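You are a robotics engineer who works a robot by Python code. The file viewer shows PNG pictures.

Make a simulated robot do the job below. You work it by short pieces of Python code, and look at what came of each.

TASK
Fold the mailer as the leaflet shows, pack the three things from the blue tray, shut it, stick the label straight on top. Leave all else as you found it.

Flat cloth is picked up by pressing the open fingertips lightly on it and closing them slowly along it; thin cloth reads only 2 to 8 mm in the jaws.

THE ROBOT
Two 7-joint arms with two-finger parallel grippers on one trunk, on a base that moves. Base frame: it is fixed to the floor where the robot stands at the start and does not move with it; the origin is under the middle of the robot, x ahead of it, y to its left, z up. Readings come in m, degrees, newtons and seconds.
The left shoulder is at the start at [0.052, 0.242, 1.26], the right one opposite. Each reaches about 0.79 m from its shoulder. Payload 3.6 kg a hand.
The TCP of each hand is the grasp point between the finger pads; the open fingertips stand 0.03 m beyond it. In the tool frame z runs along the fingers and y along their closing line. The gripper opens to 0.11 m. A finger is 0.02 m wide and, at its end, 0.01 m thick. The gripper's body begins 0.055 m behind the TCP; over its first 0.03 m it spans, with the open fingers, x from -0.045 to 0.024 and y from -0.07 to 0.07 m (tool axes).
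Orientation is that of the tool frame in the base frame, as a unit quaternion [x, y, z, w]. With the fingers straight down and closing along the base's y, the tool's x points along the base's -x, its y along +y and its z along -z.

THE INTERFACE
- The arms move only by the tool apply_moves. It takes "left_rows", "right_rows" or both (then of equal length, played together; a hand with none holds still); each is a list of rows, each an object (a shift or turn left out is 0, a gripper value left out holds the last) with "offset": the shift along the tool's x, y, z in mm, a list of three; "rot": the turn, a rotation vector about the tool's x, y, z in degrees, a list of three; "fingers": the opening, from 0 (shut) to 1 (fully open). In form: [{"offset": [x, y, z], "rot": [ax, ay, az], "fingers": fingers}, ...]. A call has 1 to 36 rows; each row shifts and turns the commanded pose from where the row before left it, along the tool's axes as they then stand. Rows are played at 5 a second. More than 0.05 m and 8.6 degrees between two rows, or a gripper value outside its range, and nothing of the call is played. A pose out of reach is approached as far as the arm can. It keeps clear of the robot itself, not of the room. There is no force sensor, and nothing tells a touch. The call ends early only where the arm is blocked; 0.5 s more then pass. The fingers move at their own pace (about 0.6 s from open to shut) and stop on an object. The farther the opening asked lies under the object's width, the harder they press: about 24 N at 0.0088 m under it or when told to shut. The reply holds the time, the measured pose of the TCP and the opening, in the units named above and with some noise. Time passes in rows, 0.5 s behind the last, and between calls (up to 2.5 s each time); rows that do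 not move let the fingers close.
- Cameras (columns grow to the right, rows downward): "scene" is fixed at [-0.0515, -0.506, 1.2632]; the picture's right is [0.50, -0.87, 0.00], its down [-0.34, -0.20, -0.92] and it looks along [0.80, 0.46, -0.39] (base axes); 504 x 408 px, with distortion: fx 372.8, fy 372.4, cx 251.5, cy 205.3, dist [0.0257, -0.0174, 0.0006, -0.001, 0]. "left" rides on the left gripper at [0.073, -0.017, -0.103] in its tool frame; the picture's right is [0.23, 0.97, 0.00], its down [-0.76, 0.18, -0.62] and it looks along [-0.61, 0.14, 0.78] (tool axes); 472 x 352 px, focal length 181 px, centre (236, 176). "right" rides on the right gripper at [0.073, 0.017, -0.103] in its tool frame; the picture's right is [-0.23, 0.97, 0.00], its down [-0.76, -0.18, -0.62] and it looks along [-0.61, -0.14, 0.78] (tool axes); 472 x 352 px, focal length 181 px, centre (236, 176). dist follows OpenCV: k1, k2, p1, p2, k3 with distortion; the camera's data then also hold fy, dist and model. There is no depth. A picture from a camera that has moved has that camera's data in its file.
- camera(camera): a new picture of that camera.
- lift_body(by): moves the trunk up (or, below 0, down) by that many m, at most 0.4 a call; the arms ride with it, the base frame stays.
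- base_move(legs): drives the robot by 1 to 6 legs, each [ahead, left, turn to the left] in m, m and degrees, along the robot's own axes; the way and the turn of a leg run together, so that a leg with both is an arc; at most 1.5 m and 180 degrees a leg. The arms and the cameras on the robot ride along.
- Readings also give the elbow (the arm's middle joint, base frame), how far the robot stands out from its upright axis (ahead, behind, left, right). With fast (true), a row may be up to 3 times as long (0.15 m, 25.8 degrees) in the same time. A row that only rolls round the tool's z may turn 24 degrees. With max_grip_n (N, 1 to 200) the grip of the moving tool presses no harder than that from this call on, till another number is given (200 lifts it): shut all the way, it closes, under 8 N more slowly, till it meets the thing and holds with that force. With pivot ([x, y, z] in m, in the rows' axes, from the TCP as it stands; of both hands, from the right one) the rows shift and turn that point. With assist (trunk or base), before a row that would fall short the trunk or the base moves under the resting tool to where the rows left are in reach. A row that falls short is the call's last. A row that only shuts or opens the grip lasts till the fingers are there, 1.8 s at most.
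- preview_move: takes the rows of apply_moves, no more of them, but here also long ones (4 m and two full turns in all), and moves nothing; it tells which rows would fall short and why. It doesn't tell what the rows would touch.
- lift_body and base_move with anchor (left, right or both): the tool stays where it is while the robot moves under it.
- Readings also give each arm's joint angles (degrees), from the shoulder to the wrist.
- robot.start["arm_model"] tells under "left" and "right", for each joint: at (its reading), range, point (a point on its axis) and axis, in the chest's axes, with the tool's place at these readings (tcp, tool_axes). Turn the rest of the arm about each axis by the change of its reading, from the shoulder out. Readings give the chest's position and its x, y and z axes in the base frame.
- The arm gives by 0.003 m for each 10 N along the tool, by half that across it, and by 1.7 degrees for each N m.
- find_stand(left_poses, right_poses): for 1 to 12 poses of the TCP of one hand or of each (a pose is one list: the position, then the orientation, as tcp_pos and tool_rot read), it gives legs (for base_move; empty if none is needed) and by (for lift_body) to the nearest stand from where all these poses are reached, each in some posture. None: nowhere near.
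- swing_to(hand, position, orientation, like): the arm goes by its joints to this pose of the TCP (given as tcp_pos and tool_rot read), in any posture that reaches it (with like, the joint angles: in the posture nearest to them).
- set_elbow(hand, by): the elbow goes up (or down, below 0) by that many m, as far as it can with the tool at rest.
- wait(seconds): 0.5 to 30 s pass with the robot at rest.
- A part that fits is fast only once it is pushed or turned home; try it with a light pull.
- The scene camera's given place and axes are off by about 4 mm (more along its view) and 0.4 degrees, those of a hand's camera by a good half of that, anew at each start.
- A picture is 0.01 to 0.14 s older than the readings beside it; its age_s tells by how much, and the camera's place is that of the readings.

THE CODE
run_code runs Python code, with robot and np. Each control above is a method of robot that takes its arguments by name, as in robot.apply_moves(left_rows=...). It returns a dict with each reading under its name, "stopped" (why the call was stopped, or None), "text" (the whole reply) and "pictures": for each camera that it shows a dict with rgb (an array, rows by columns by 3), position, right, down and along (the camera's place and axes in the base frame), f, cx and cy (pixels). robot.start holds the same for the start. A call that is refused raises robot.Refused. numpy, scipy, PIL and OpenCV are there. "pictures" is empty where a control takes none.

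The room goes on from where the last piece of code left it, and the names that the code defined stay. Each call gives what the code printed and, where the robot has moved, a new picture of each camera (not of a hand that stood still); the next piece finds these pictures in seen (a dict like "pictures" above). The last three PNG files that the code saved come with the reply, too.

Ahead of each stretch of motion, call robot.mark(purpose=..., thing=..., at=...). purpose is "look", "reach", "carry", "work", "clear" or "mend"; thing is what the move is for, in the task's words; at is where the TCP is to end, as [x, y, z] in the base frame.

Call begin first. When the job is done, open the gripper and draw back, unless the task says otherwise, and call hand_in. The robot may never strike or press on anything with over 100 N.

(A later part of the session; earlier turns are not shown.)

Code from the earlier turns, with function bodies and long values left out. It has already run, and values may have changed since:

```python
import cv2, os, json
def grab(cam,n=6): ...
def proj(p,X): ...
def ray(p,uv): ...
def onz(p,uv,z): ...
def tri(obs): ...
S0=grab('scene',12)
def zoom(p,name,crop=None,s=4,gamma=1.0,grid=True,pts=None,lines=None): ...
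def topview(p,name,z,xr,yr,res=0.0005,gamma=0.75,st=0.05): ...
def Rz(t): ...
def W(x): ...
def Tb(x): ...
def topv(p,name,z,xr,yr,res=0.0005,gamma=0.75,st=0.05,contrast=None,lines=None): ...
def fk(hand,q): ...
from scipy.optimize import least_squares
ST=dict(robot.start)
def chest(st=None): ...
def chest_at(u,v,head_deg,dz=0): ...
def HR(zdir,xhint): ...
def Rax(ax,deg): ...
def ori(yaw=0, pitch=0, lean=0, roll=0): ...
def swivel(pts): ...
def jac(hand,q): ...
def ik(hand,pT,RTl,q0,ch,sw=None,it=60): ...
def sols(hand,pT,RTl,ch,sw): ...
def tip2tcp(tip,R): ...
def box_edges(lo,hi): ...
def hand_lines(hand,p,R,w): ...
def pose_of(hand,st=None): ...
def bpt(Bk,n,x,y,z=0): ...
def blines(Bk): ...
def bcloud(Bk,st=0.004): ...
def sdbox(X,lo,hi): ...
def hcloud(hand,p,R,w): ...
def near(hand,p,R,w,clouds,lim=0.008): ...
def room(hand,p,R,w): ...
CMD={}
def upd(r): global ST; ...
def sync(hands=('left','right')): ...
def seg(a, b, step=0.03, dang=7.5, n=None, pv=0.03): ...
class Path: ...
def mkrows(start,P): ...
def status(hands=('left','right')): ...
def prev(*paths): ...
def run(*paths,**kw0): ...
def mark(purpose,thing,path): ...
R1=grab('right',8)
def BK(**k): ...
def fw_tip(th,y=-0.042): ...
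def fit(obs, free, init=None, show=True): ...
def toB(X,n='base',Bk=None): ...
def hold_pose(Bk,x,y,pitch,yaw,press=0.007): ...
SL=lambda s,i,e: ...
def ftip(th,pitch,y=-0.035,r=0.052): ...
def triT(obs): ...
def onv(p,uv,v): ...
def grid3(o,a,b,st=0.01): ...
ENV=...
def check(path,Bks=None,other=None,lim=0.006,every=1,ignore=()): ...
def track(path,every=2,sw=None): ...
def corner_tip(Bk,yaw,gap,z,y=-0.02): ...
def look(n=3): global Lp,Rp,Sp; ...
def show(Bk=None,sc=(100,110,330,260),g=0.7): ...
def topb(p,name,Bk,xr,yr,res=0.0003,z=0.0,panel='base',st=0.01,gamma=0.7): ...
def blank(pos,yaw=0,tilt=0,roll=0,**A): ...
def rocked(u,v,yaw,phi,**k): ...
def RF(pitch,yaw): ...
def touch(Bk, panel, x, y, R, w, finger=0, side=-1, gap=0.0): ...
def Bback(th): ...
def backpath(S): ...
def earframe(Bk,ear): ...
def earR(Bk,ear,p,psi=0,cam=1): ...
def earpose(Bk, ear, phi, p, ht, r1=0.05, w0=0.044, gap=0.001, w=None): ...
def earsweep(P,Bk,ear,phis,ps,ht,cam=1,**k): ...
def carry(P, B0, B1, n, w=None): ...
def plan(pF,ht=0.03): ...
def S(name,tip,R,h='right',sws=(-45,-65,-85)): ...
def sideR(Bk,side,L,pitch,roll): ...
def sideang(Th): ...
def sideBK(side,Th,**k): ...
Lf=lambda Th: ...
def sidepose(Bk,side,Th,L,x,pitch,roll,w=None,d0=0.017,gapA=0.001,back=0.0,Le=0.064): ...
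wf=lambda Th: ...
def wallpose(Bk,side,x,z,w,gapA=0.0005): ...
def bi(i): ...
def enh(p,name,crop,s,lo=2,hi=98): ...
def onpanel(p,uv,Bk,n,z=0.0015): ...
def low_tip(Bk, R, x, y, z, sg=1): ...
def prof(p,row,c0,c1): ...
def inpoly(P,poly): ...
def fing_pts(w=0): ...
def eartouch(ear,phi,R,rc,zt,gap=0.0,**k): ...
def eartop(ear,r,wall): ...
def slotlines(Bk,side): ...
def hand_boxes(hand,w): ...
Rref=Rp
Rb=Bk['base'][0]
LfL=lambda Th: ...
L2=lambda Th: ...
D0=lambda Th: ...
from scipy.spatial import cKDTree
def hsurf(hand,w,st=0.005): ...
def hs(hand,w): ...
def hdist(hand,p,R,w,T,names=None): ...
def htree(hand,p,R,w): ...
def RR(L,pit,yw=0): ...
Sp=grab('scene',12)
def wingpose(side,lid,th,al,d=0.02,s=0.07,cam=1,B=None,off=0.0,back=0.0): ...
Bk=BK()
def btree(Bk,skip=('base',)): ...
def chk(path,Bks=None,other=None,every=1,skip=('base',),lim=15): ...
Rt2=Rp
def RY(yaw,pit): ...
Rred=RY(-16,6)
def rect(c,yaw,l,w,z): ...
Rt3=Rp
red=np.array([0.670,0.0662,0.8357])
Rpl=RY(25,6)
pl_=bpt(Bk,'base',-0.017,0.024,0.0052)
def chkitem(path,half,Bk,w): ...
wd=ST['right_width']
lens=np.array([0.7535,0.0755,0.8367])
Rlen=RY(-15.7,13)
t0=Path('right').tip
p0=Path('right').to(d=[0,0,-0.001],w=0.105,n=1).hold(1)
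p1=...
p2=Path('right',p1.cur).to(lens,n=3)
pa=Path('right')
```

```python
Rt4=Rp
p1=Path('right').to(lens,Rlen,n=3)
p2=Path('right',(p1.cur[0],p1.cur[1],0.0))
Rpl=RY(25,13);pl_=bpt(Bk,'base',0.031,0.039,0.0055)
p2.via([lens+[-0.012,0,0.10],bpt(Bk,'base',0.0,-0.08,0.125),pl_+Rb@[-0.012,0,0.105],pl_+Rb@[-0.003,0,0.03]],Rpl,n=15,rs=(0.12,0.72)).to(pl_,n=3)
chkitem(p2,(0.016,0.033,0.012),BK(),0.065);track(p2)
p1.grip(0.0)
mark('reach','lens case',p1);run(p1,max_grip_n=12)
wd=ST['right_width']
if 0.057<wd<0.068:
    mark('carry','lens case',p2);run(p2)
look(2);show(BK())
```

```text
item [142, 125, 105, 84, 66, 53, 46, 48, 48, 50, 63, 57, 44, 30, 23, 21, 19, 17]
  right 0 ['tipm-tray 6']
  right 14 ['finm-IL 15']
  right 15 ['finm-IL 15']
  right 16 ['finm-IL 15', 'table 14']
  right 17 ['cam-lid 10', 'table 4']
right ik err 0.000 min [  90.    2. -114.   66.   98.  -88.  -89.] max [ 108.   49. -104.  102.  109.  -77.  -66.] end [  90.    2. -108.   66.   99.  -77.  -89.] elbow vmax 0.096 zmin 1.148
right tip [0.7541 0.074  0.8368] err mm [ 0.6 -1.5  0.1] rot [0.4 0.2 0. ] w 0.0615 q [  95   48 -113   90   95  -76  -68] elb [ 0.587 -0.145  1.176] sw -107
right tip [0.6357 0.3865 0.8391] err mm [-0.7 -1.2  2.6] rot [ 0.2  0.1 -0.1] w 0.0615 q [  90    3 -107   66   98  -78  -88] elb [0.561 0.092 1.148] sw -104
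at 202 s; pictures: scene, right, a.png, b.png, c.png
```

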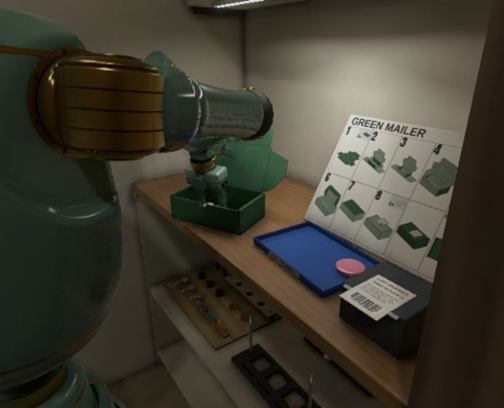

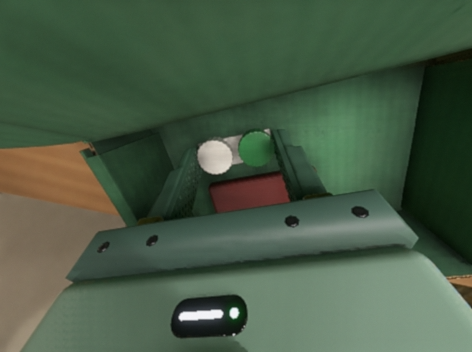

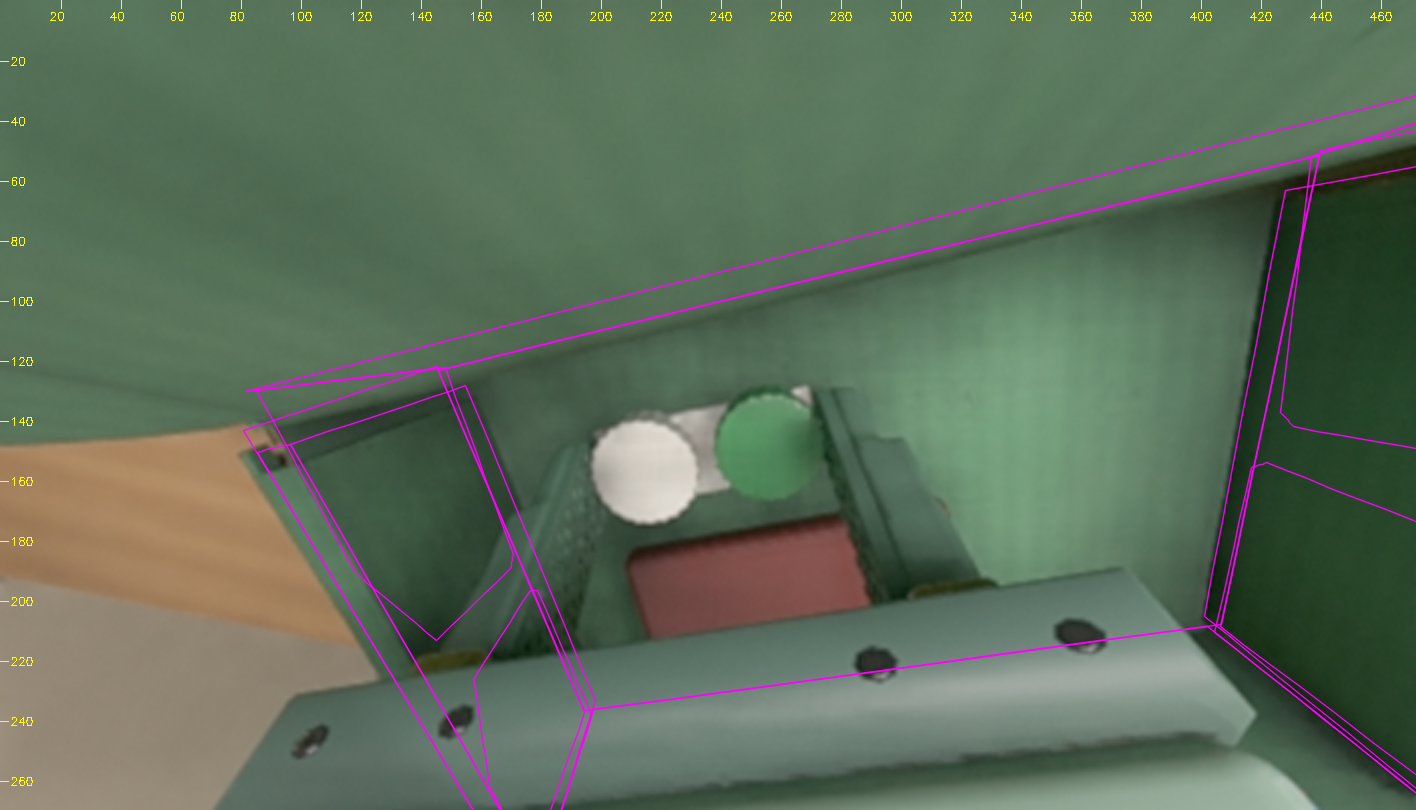

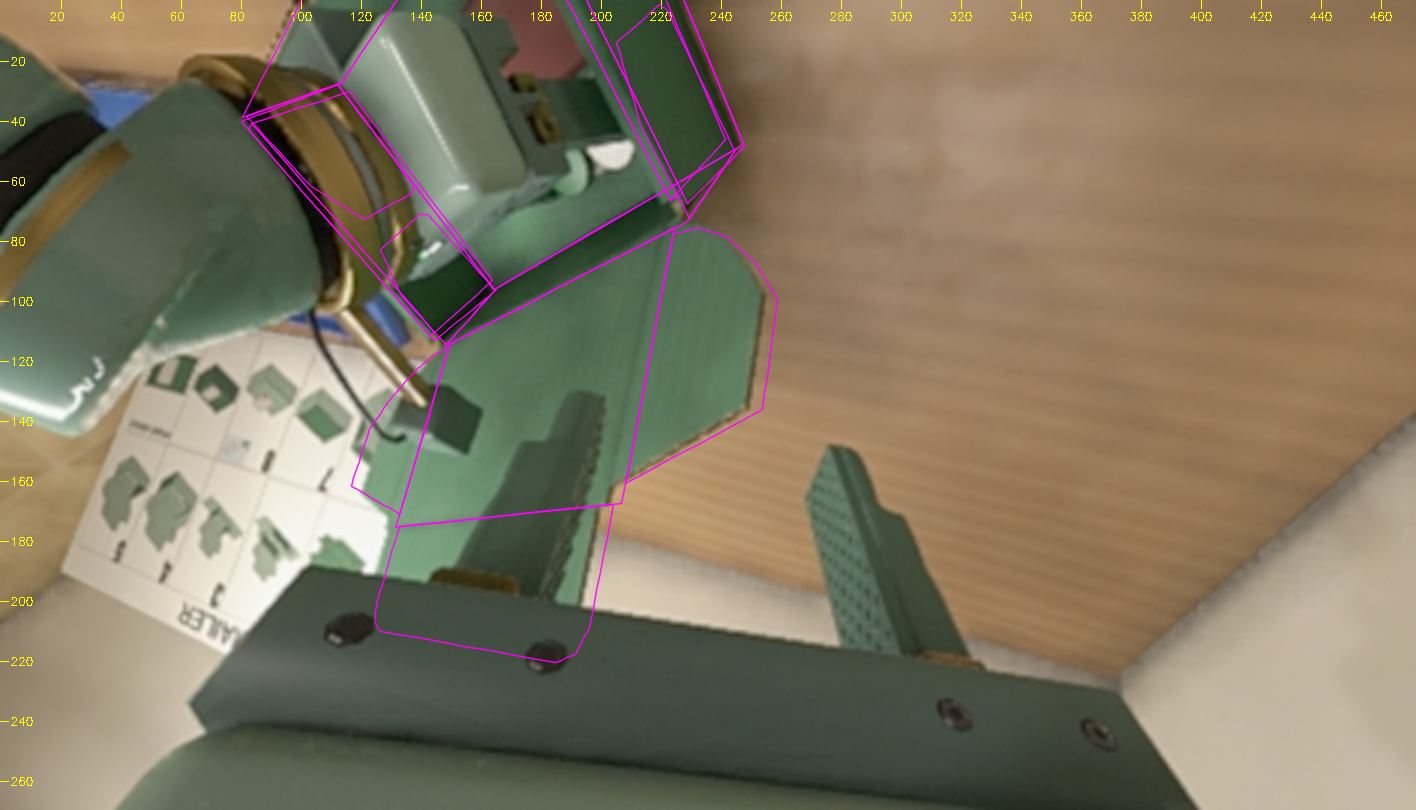

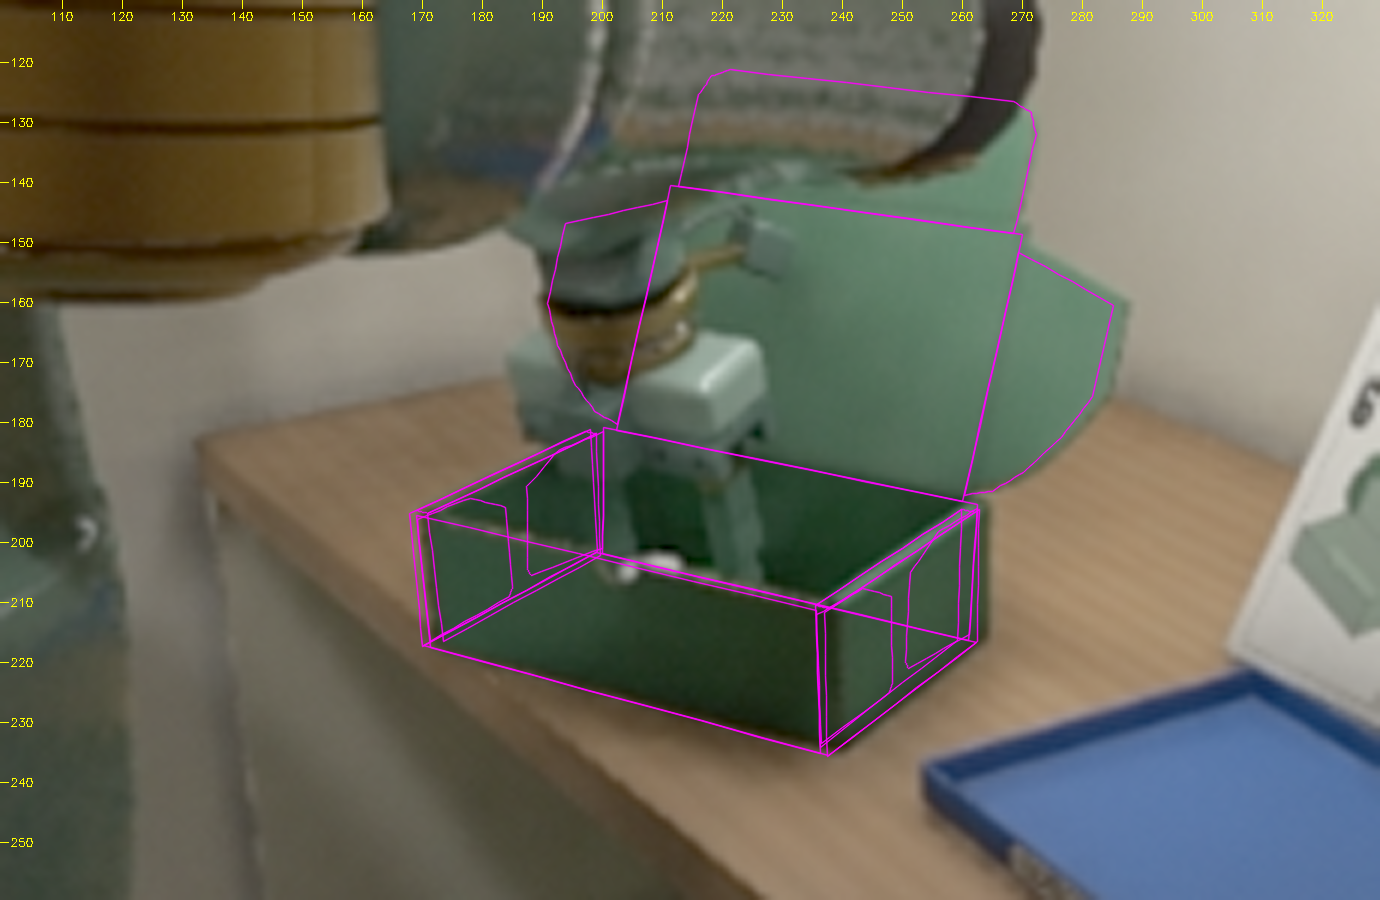

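```python
def pinkfit(p,box,z):
    im=p['rgb'].astype(float);m=(im[...,0]>im[...,2]+12)&(im[...,0]>im[...,1]+25);mm=np.zeros_like(m);mm[box[1]:box[3],box[0]:box[2]]=m[box[1]:box[3],box[0]:box[2]]
    cs,_=cv2.findContours(mm.astype(np.uint8),cv2.RETR_EXTERNAL,cv2.CHAIN_APPROX_NONE);c=max(cs,key=len)[:,0,:]
    X=np.array([Tb(onz(p,uv,z))[:2] for uv in c]);s=least_squares(lambda x:np.linalg.norm(X-x[:2],axis=1)-x[2],[*X.mean(0),0.03],loss='soft_l1',f_scale=0.001);return s.x.round(4)
for z in (0.839,0.842,0.845): print(z,pinkfit(Rt2,(405,125,470,180),z),pinkfit(Rt4,(345,60,435,148),z),pinkfit(Sp,(330,252,370,278),z))
print('rim',[Tb(onz(Rt4,uv,0.847)).round(4) for uv in ((449,1),(447,100),(445,195),(153,141))])
zoom(Sp,'a.png',(325,250,450,370),8,0.6);zoom(R1,'b.png',(0,140,140,235),8,0.6);zoom(Rt4,'c.png',(300,0,472,220),4,0.6)
```

```text
0.839 [ 0.7096 -0.0588  0.0318] [ 0.7071 -0.0552  0.0305] [ 0.7212 -0.0502  0.0284]
0.842 [ 0.7101 -0.055   0.0314] [ 0.7084 -0.0535  0.03  ] [ 0.7173 -0.0532  0.0282]
0.845 [ 0.7106 -0.0511  0.0309] [ 0.7097 -0.0518  0.0295] [ 0.7134 -0.0563  0.028 ]
rim [array([ 0.7641, -0.0962,  0.847 ]), array([ 0.6962, -0.0918,  0.847 ]), array([ 0.5977, -0.0853,  0.847 ]), array([0.7842, 0.1501, 0.847 ])]
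at 202 s; pictures: a.png, b.png, c.png
```

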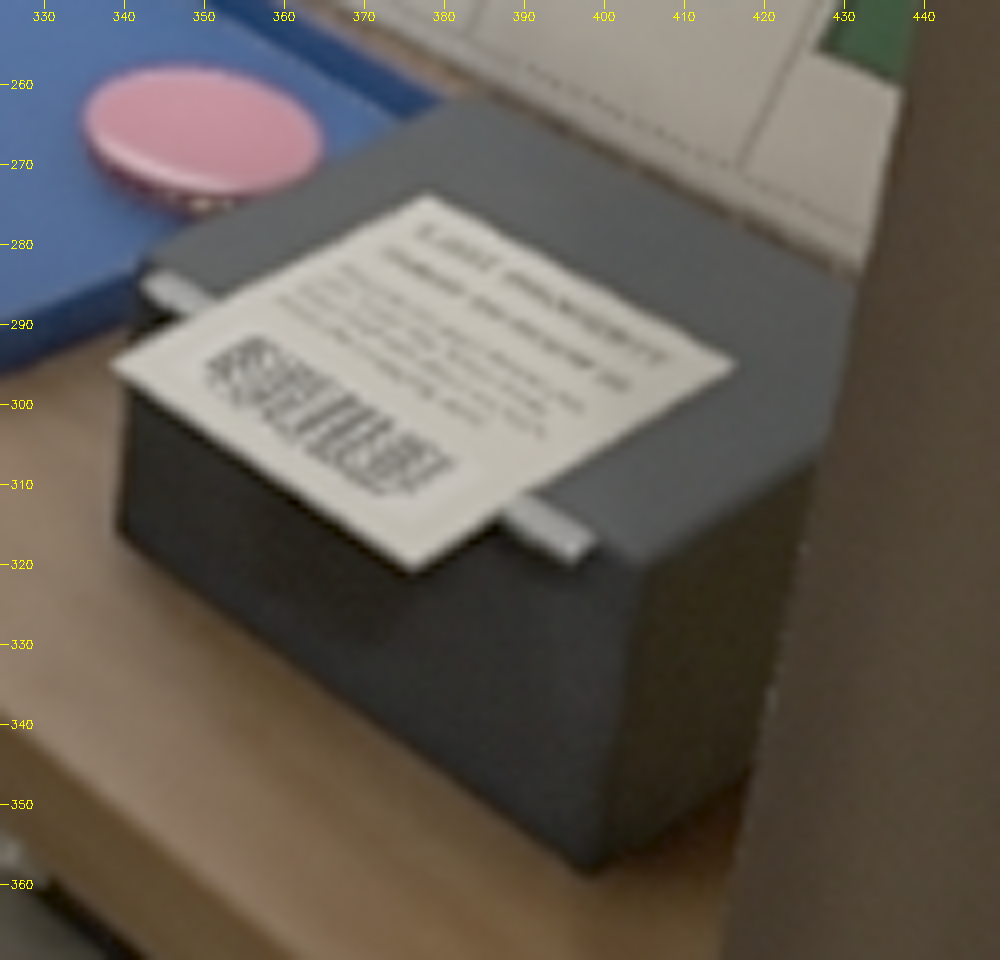

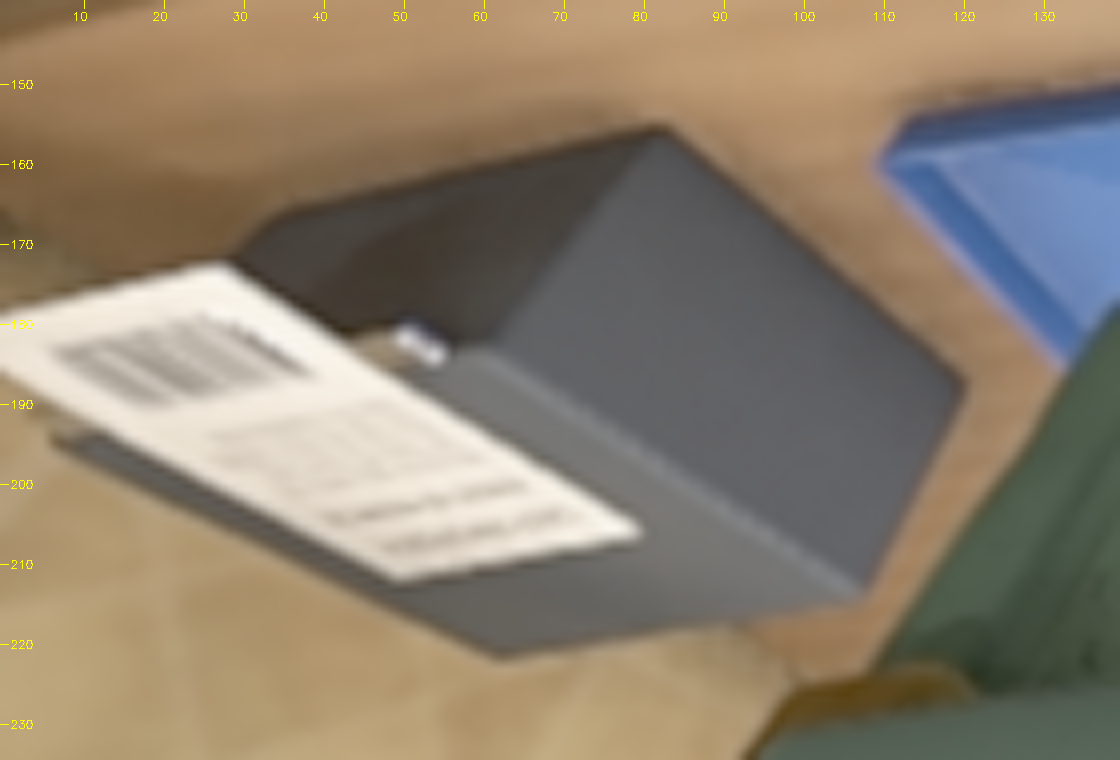

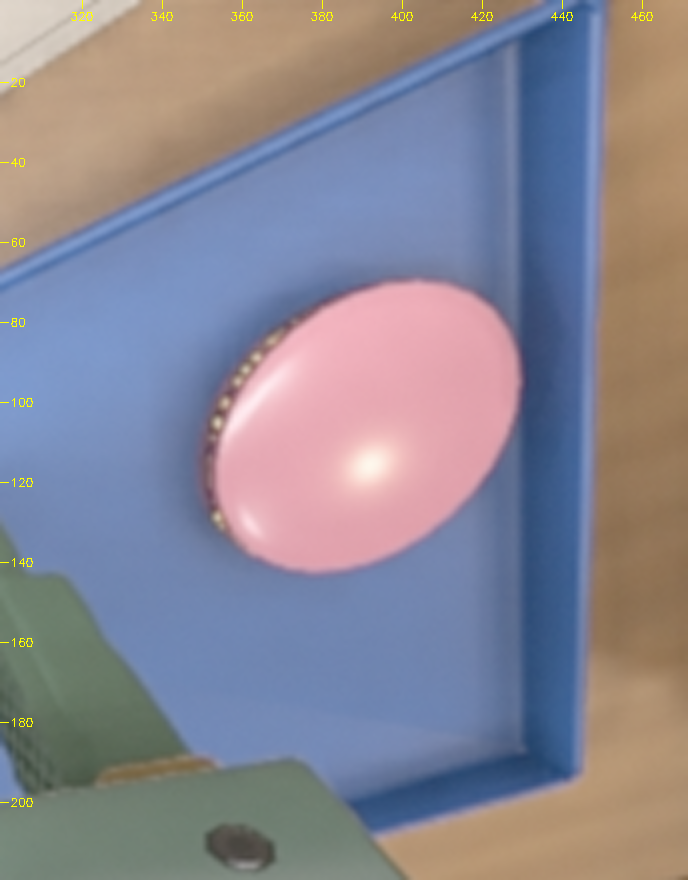

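```python
pairs={'disp top FL':((341.5,283),(60,183)),'disp top BL':((384.5,261),(108,214)),'disp top FR':((404.5,320),(5.5,194.5)),'disp bot FL':((338.7,316),(82,155)),
 'lab FL':((338.2,295),(26.5,172)),'lab BL':((378,273.7),(80,206.3)),'lab BR':((416.3,295),(49.5,212))}
for k,(a,b) in pairs.items(): print(k,triT([(Sp,a),(R1,b)]))
for z in (0.908,0.912): 
    C=np.array([Tb(onz(Sp,uv,z)) for uv in ((338.2,295),(378,273.7),(416.3,295),(376,321.3))]);print(z,C.round(4).tolist(),np.linalg.norm(np.roll(C,-1,0)-C,axis=1).round(4))
print([Tb(onz(Sp,uv,0.8295)).round(4) for uv in ((338.7,316),(398.5,359))])
print({k:(v.min(0).round(3),v.max(0).round(3)) for k,v in ENV.items()})
```

```text
disp top FL (array([ 0.5877, -0.1411,  0.9013]), array([-0.2,  0.3,  0.1,  0.4]))
disp top BL (array([ 0.6976, -0.1417,  0.9022]), array([-1. ,  1.7,  0.1,  1.8]))
disp top FR (array([ 0.5889, -0.2567,  0.9027]), array([-0.9,  1.2,  0.1,  1.3]))
disp bot FL (array([ 0.5883, -0.1413,  0.832 ]), array([-0.8,  0.9,  0.2,  1.1]))
lab FL (array([ 0.5538, -0.1633,  0.9036]), array([-1. ,  1.2,  0.3,  1.6]))
lab BL (array([ 0.6516, -0.1631,  0.9057]), array([-0.7,  1.1,  0.1,  1.1]))
lab BR (array([ 0.6516, -0.2345,  0.9057]), array([-0.6,  1. ,  0. ,  1. ]))
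0.908 [[0.5526, -0.1661, 0.908], [0.6521, -0.1638, 0.908], [0.6518, -0.2351, 0.908], [0.551, -0.238, 0.908]] [0.0996 0.0714 0.1009 0.072 ]
0.912 [[0.5482, -0.1696, 0.912], [0.6467, -0.1673, 0.912], [0.6464, -0.2379, 0.912], [0.5466, -0.2408, 0.912]] [0.0984 0.0706 0.0998 0.0711]
[array([ 0.5937, -0.1386,  0.8295]), array([ 0.5945, -0.2572,  0.8295])]
{'leaflet': (array([ 0.811, -0.308,  0.83 ]), array([0.959, 0.192, 1.097])), 'tray': (array([ 0.603, -0.098,  0.83 ]), array([0.791, 0.165, 0.858]))}
at 202 s; pictures: none, as the robot has not moved
```

```python
g=np.stack(np.meshgrid(np.arange(0.588,0.703,0.005),np.arange(-0.259,-0.138,0.005),[0.86,0.88,0.903]),-1).reshape(-1,3)
ENV['disp']=g;ENV['label']=np.stack(np.meshgrid(np.arange(0.553,0.656,0.005),np.arange(-0.236,-0.162,0.005),[0.905]),-1).reshape(-1,3)
ENV['post']=np.stack(np.meshgrid([0.50,0.52,0.54,0.56],[-0.30],np.arange(0.6,1.5,0.01)),-1).reshape(-1,3)
TE=cKDTree(np.vstack(list(ENV.values())));nE=np.concatenate([[k]*len(v) for k,v in ENV.items()])
cp=np.array([0.7105,-0.0545,0.8362]);Rcp=RY(72,11)
t0=Path('right').tip
p0=Path('right').to(d=[0,0,-0.001],w=0.073,n=1).hold(1)
p1=Path('right',p0.cur).to(d=Rb@[-0.003,0,0.03],n=1).via([t0+Rb@[-0.012,0,0.105],bpt(Bk,'base',-0.01,-0.10,0.125),cp+[-0.005,0.01,0.10],cp-0.035*Rcp[:,2]],Rcp,0.075,n=16,rs=(0.3,0.9))
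p2=Path('right',p1.cur).to(cp,n=3)
chk(p1,BK(),Path('left'));chk(p2,BK());track(p1)
pa=Path('right');pa.P=p0.P+p1.P;pa.cur=p1.cur;prev(pa)
```

```text
right 0 ['finm-IL 11']
  right 0 ['tipm-tray 10']
  right 1 ['tipp-tray 1']
  right 2 ['tipp-tray 2', 'table 4']
right ik err 0.054 min [  92.    4. -133.   69.  101.  -89. -172.] max [ 123.   77. -103.  112.  114.  -66.  -81.] end [ 109.   77. -125.  101.  111.  -66. -172.] elbow vmax 0.089 zmin 1.162
right 19 every row is in reach
at 202 s; pictures: scene
```

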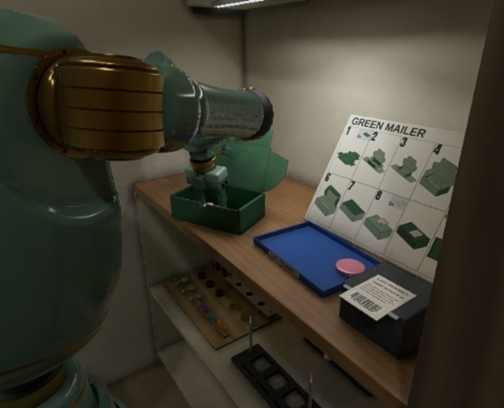

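```python
q0=np.array(ST['right_joint angles'],float)
for yaw in (72,60,-100):
  Rc=RY(yaw,11 if yaw>0 else 0)
  for sw in (-104,-80,-60,-45,-30):
    q=q0.copy();q[6]=-150 if yaw>0 else 0;q[1]=60
    q,e,pts=ik('right',cp-0.03*Rc[:,2],Rc,q,chest(),sw,it=150);print(yaw,sw,q.round(),round(e,3),'elb',pts[3].round(3))
for sw in (-104,-80,-60,-45,-30):
    p,R,_=CMD['right'];q,e,pts=ik('right',p+[0,0,0.1],R,q0,chest(),sw,it=150);print('here',sw,q.round(),round(e,3),pts[3].round(3))
zoom(R1,'a.png',(0,20,200,260),4,0.5);zoom(S0,'b.png',None,2,0.5)
```

```text
72 -104 [  93.   75. -112.   98.  107.  -63. -172.] 0.056 elb [ 0.508 -0.272  1.18 ]
72 -80 [  35.   70.  -40.   98.  101.  -86. -172.] 0.037 elb [ 0.479 -0.277  1.1  ]
72 -60 [  21.   57.  -13.   98.   98. -106. -172.] 0.027 elb [ 0.458 -0.255  1.035]
72 -45 [  19.   46.   -1.   98.   96. -120. -172.] 0.02 elb [ 0.446 -0.224  0.993]
72 -30 [  20.   35.    9.   98.   94. -135. -172.] 0.015 elb [ 0.438 -0.183  0.959]
60 -104 [  94.   75. -113.  100.  103.  -62. -172.] 0.004 elb [ 0.506 -0.274  1.181]
60 -80 [  34.   70.  -39.  100.   98.  -85. -169.] 0.0 elb [ 0.476 -0.28   1.1  ]
60 -60 [  19.   57.  -12.  100.   95. -105. -167.] 0.0 elb [ 0.454 -0.257  1.033]
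60 -45 [  17.   46.   -0.  100.   93. -119. -166.] 0.0 elb [ 0.441 -0.226  0.99 ]
60 -30 [  18.   35.    9.  100.   91. -133. -165.] 0.0 elb [ 0.433 -0.183  0.956]
-100 -104 [  94.   68. -112.   96.  108.  -77.   -5.] 0.0 elb [ 0.531 -0.245  1.18 ]
-100 -80 [  49.   66.  -54.   96.  102. -100.    0.] 0.0 elb [ 0.505 -0.253  1.101]
-100 -60 [  31.   55.  -24.   96.   99. -120.    4.] 0.0 elb [ 0.483 -0.233  1.037]
-100 -45 [  27.   45.   -9.   96.   98. -135.    6.] 0.0 elb [ 0.47  -0.203  0.996]
-100 -30 [  26.   34.    2.   96.   97. -150.    9.] 0.0 elb [ 0.459 -0.163  0.963]
here -104 [  99.    5. -102.   73.  109.  -89.  -84.] 0.0 [0.571 0.082 1.201]
here -80 [  85.    5.  -81.   73.   98. -108.  -80.] 0.0 [0.566 0.079 1.137]
here -60 [  75.    2.  -63.   73.   90. -123.  -79.] 0.0 [0.546 0.088 1.089]
here -45 [  68.   -3.  -51.   73.   83. -132.  -80.] 0.0 [0.523 0.101 1.059]
here -30 [  61.   -9.  -39.   73.   74. -140.  -83.] 0.0 [0.495 0.119 1.037]
at 202 s; pictures: a.png, b.png
```

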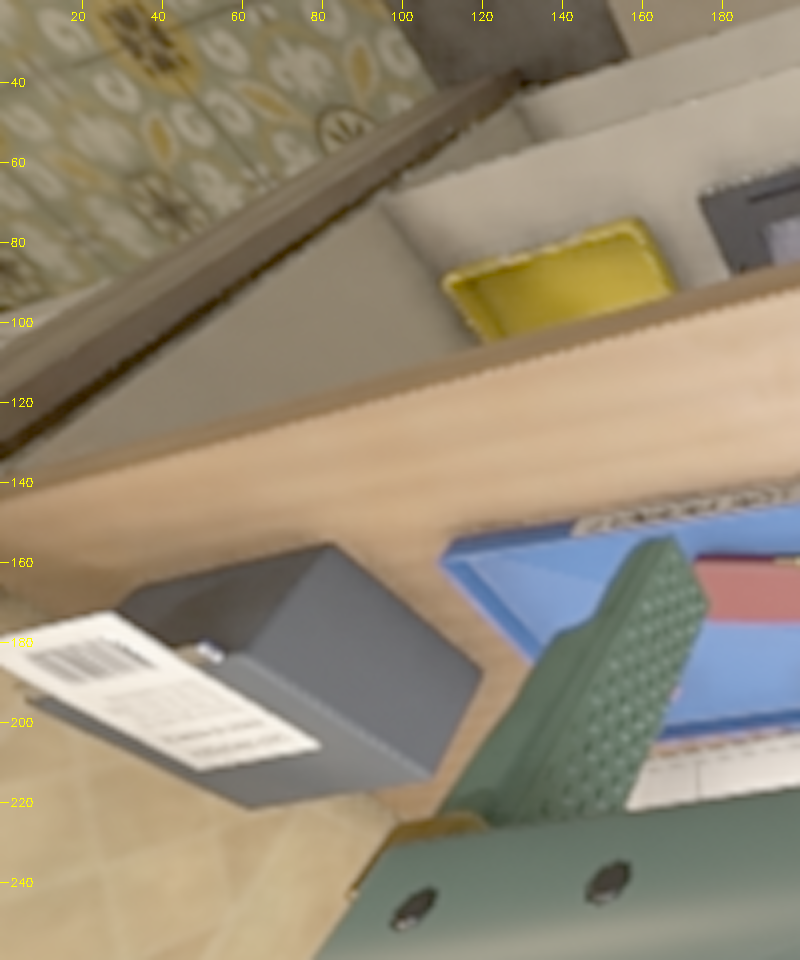

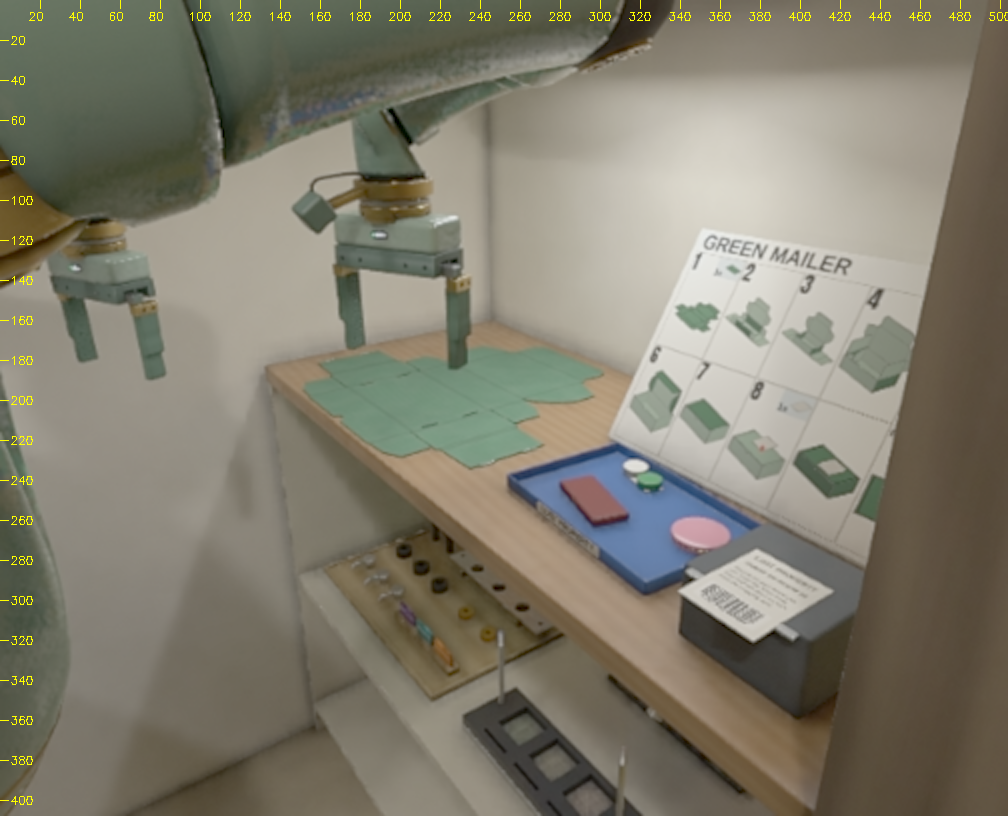

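```python
def bearing(p,uvs):
    o=Tb(p['position']);D=[Tb(p['position']+ray(p,uv))-o for uv in uvs];return o[:2],[np.degrees(np.arctan2(d[1],d[0])).round(2) for d in D]
print(bearing(S0,[(490,0),(445,225),(408,405)]))
print(bearing(R1,[(0,135),(65,88),(128,41)]),'dark outer')
print(bearing(R1,[(0,131),(62,86),(110,51)]),'dark inner')
print(bearing(R1,[(0,117),(50,80),(108,42)]),'mid')
print(bearing(R1,[(0,105),(50,73),(105,41)]),'light outer')
o1,b1=bearing(S0,[(445,225)])
for nm,uv in (('dark outer',(65,88)),('dark inner',(62,86)),('mid',(50,80)),('light',(50,73))):
    o2,b2=bearing(R1,[uv]);d1=np.array([np.cos(np.radians(b1[0])),np.sin(np.radians(b1[0]))]);d2=np.array([np.cos(np.radians(b2[0])),np.sin(np.radians(b2[0]))])
    t=np.linalg.solve(np.c_[d1,-d2],o2-o1);print(nm,(o1+t[0]*d1).round(3))
print([Tb(onz(R1,uv,0.0)).round(3) for uv in ((130,40),(126,36),(115,38))])
```

```text
(array([ 0.1672, -0.4804]), [np.float64(25.63), np.float64(25.01), np.float64(24.52)])
(array([0.4245, 0.1918]), [np.float64(-78.07), np.float64(-78.24), np.float64(-79.1)]) dark outer
(array([0.4245, 0.1918]), [np.float64(-78.61), np.float64(-79.01), np.float64(-79.67)]) dark inner
(array([0.4245, 0.1918]), [np.float64(-80.54), np.float64(-81.55), np.float64(-82.47)]) mid
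(array([0.4245, 0.1918]), [np.float64(-82.24), np.float64(-82.84), np.float64(-83.2)]) light outer
dark outer [ 0.529 -0.311]
dark inner [ 0.523 -0.314]
mid [ 0.501 -0.325]
light [ 0.49 -0.33]
[array([ 0.524, -0.321,  0.   ]), array([ 0.506, -0.329,  0.   ]), array([ 0.501, -0.385,  0.   ])]
at 202 s; pictures: none, as the robot has not moved
```

```python
ENV['post']=np.stack(np.meshgrid([0.49,0.51,0.53],[-0.312,-0.33],np.arange(0.6,1.5,0.01)),-1).reshape(-1,3)
TE=cKDTree(np.vstack(list(ENV.values())));nE=np.concatenate([[k]*len(v) for k,v in ENV.items()])
def elb(path,sw=None):
    q=np.array(ST[path.h+'_joint angles']);sw=swivel(fk(path.h,q)[2]) if sw is None else sw;E=[]
    for p,R,w in path.P:
        q,e,pts=ik(path.h,p,R,q,chest(),sw);E.append(pts[3])
    E=np.array(E);print('elbow vmin',E[E[:,1].argmin()].round(3),'end q',q.round(),round(e,4))
Rcp=RY(-75,12);cp=np.array([0.7105,-0.0545,0.8363])
p1=Path('right',p0.cur).to(d=Rb@[-0.003,0,0.03],n=1).via([t0+Rb@[-0.012,0,0.105],bpt(Bk,'base',-0.01,-0.10,0.125),cp+[-0.005,0.025,0.10],cp-0.035*Rcp[:,2]],Rcp,0.075,n=17,rs=(0.15,0.92))
p2=Path('right',p1.cur).to(cp,n=3)
chk(p1,BK(),Path('left'));chk(p2,BK())
pa=Path('right');pa.P=p0.P+p1.P;pa.cur=p1.cur;prev(pa)
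p3=Path('right',(p2.cur[0],p2.cur[1],0.0));Rpl=RY(-65,12);pl_=bpt(Bk,'base',0.004,-0.056,0.005)
p3.via([cp+[0,0.012,0.10],bpt(Bk,'base',-0.005,-0.15,0.125),pl_+Rb@[0,0.004,0.105],pl_+Rb@[0,0.002,0.03]],Rpl,n=14,rs=(0.12,0.72)).to(pl_,n=3)
chkitem(p3,(0.03,0.03,0.012),BK(),0.07)
pb=Path('right');pb.P=pa.P+p2.P+p3.P;elb(pb);track(pb)
```

```text
right 0 ['finm-IL 11']
  right 0 ['tipm-tray 9']
  right 1 ['tipm-tray 1']
  right 2 ['tipp-tray 1', 'table 4']
right 20 every row is in reach
item [244, 228, 207, 178, 148, 119, 93, 70, 51, 45, 48, 36, 17, 18, 17, 16, 16]
  right 14 ['finm-B 14']
  right 15 ['finm-B 13', 'table 14']
  right 16 ['body-lid 9', 'table 4']
elbow vmin [ 0.547 -0.225  1.197] end q [  90.    8. -107.   66.  113.  -97.   -0.] 0.0001
right ik err 0.000 min [  89.    2. -118.   65.   98. -108.  -89.] max [ 110.   64. -102.  107.  125.  -78.    6.] end [  90.    8. -107.   66.  113.  -97.   -0.] elbow vmax 0.095 zmin 1.144
at 202 s; pictures: scene
```

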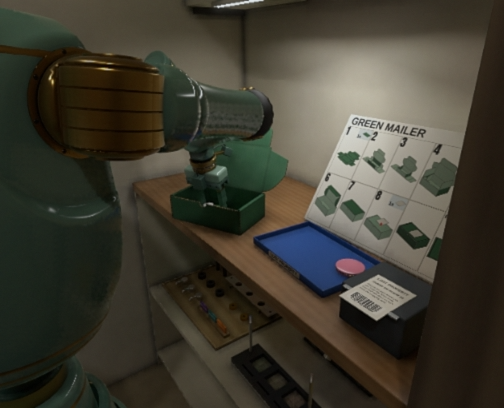

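```python
mark('reach','pink compact',p2);run(pa)
look(2)
circ=lambda c,r,z:[W(np.array([c[0]+r*np.cos(a),c[1]+r*np.sin(a),z])) for a in np.linspace(0,2*np.pi,25)]
zoom(Rp,'a.png',(100,20,400,220),4,0.7,lines=[circ(cp,0.03,0.841)]);Rt5=Rp
print(pinkfit(Rp,(170,80,300,190),0.842))
zoom(Lp,'b.png',(70,0,270,180),5,0.6)
```

```text
right tip [ 0.7083 -0.0484  0.8702] err mm [-0.3 -1.  -0.3] rot [ 0.2 -0.1  0.1] w 0.0751 q [ 108   63 -124  102  107  -88  -14] elb [ 0.548 -0.222  1.21 ] sw -108
[ 0.7099 -0.0519  0.0292]
at 207 s; pictures: scene, right, a.png, b.png
```

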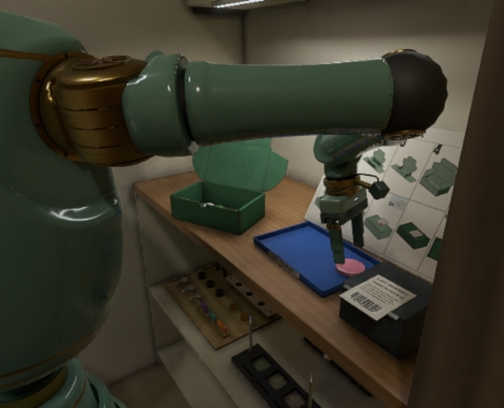

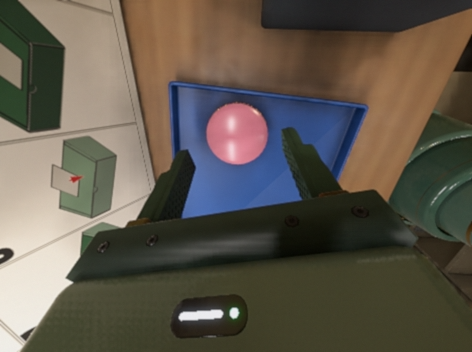

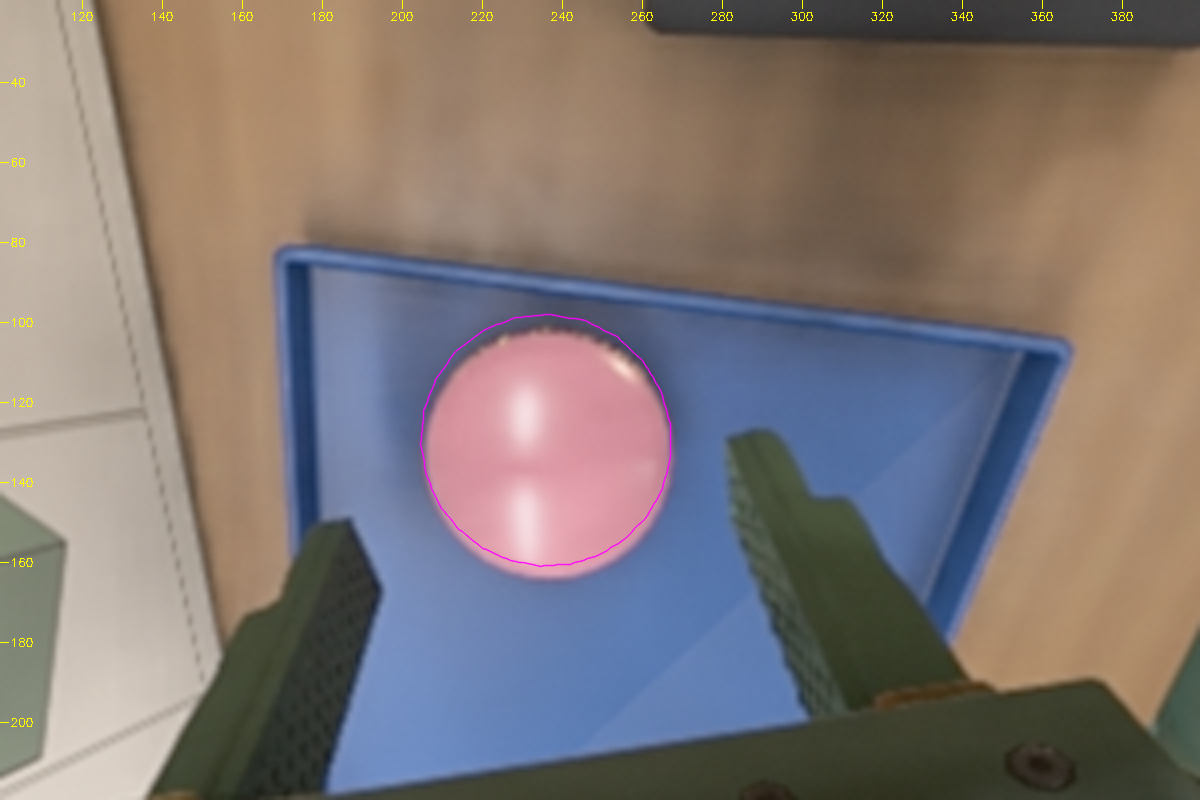

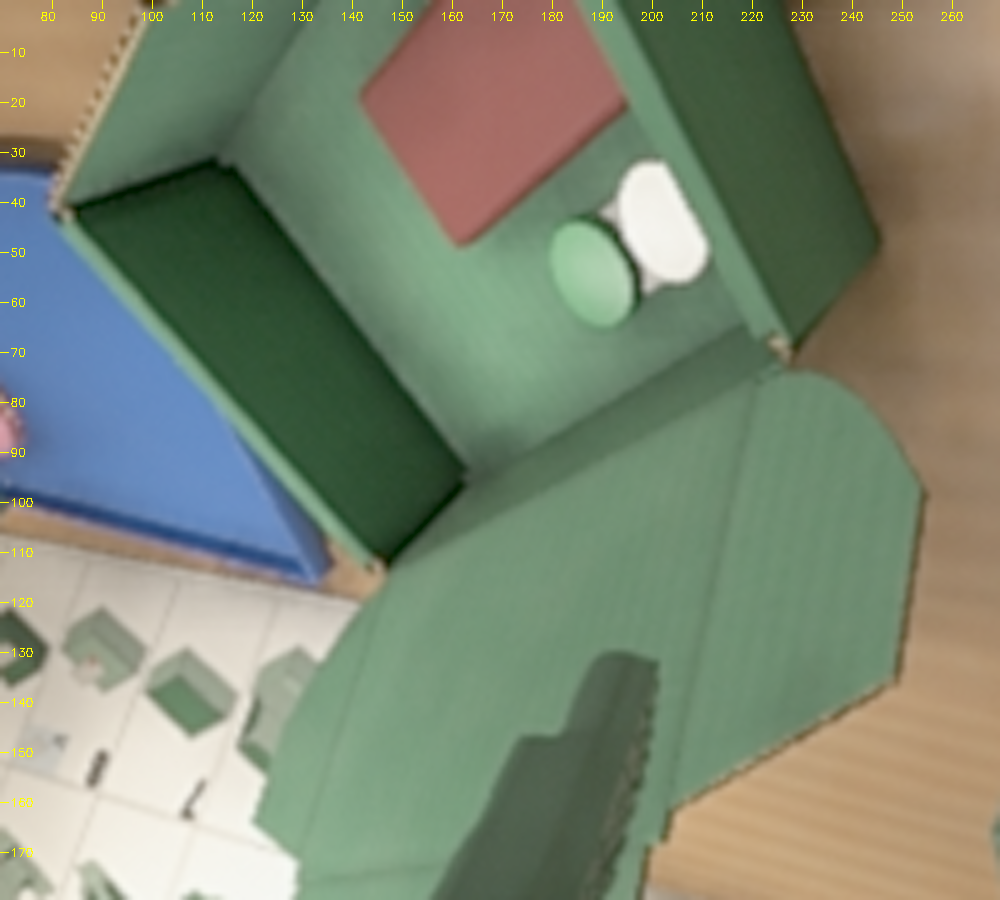

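```python
Rleaf=grab('right',8)
print([toB(Tb(onz(Lp,uv,0.843)),'base',Bk).round(4) for uv in ((162,49),(141.5,19))],[toB(Tb(onz(Lp,uv,0.845)),'base',Bk).round(4) for uv in ((188,54),(202.5,44))])
cp=np.array([0.7103,-0.054,0.8363])
p1=Path('right').to(cp,Rcp,n=3)
p3=Path('right',(p1.cur[0],p1.cur[1],0.0));pl_=bpt(Bk,'base',0.004,-0.0565,0.005)
p3.via([cp+[0,0.012,0.10],bpt(Bk,'base',-0.005,-0.15,0.125),pl_+Rb@[0,0.002,0.105],pl_+Rb@[0,0.0,0.03]],Rpl,n=14,rs=(0.12,0.72)).to(pl_,n=3)
p1.grip(0.0)
mark('reach','pink compact',p1);run(p1,max_grip_n=12)
wd=ST['right_width']
if 0.054<wd<0.064:
    mark('carry','pink compact',p3);run(p3)
look(2);show(BK())
```

```text
[array([ 0.0036, -0.0234,  0.012 ]), array([-0.0393, -0.0244,  0.012 ])] [array([0.0297, 0.0204, 0.014 ]), array([0.0304, 0.0537, 0.014 ])]
right tip [ 0.7102 -0.0544  0.8356] err mm [-0.1 -0.4 -0.7] rot [ 0.1 -0.   0.2] w 0.0576 q [ 103   62 -124   98  103  -82  -16] elb [ 0.552 -0.216  1.192] sw -110
right tip [0.6523 0.2901 0.837 ] err mm [0.  0.5 1. ] rot [ 0.3 -0.1 -0.1] w 0.0576 q [  95    7 -115   67  118  -90   -2] elb [0.576 0.07  1.168] sw -113
at 213 s; pictures: scene, right, a.png, b.png, c.png
```

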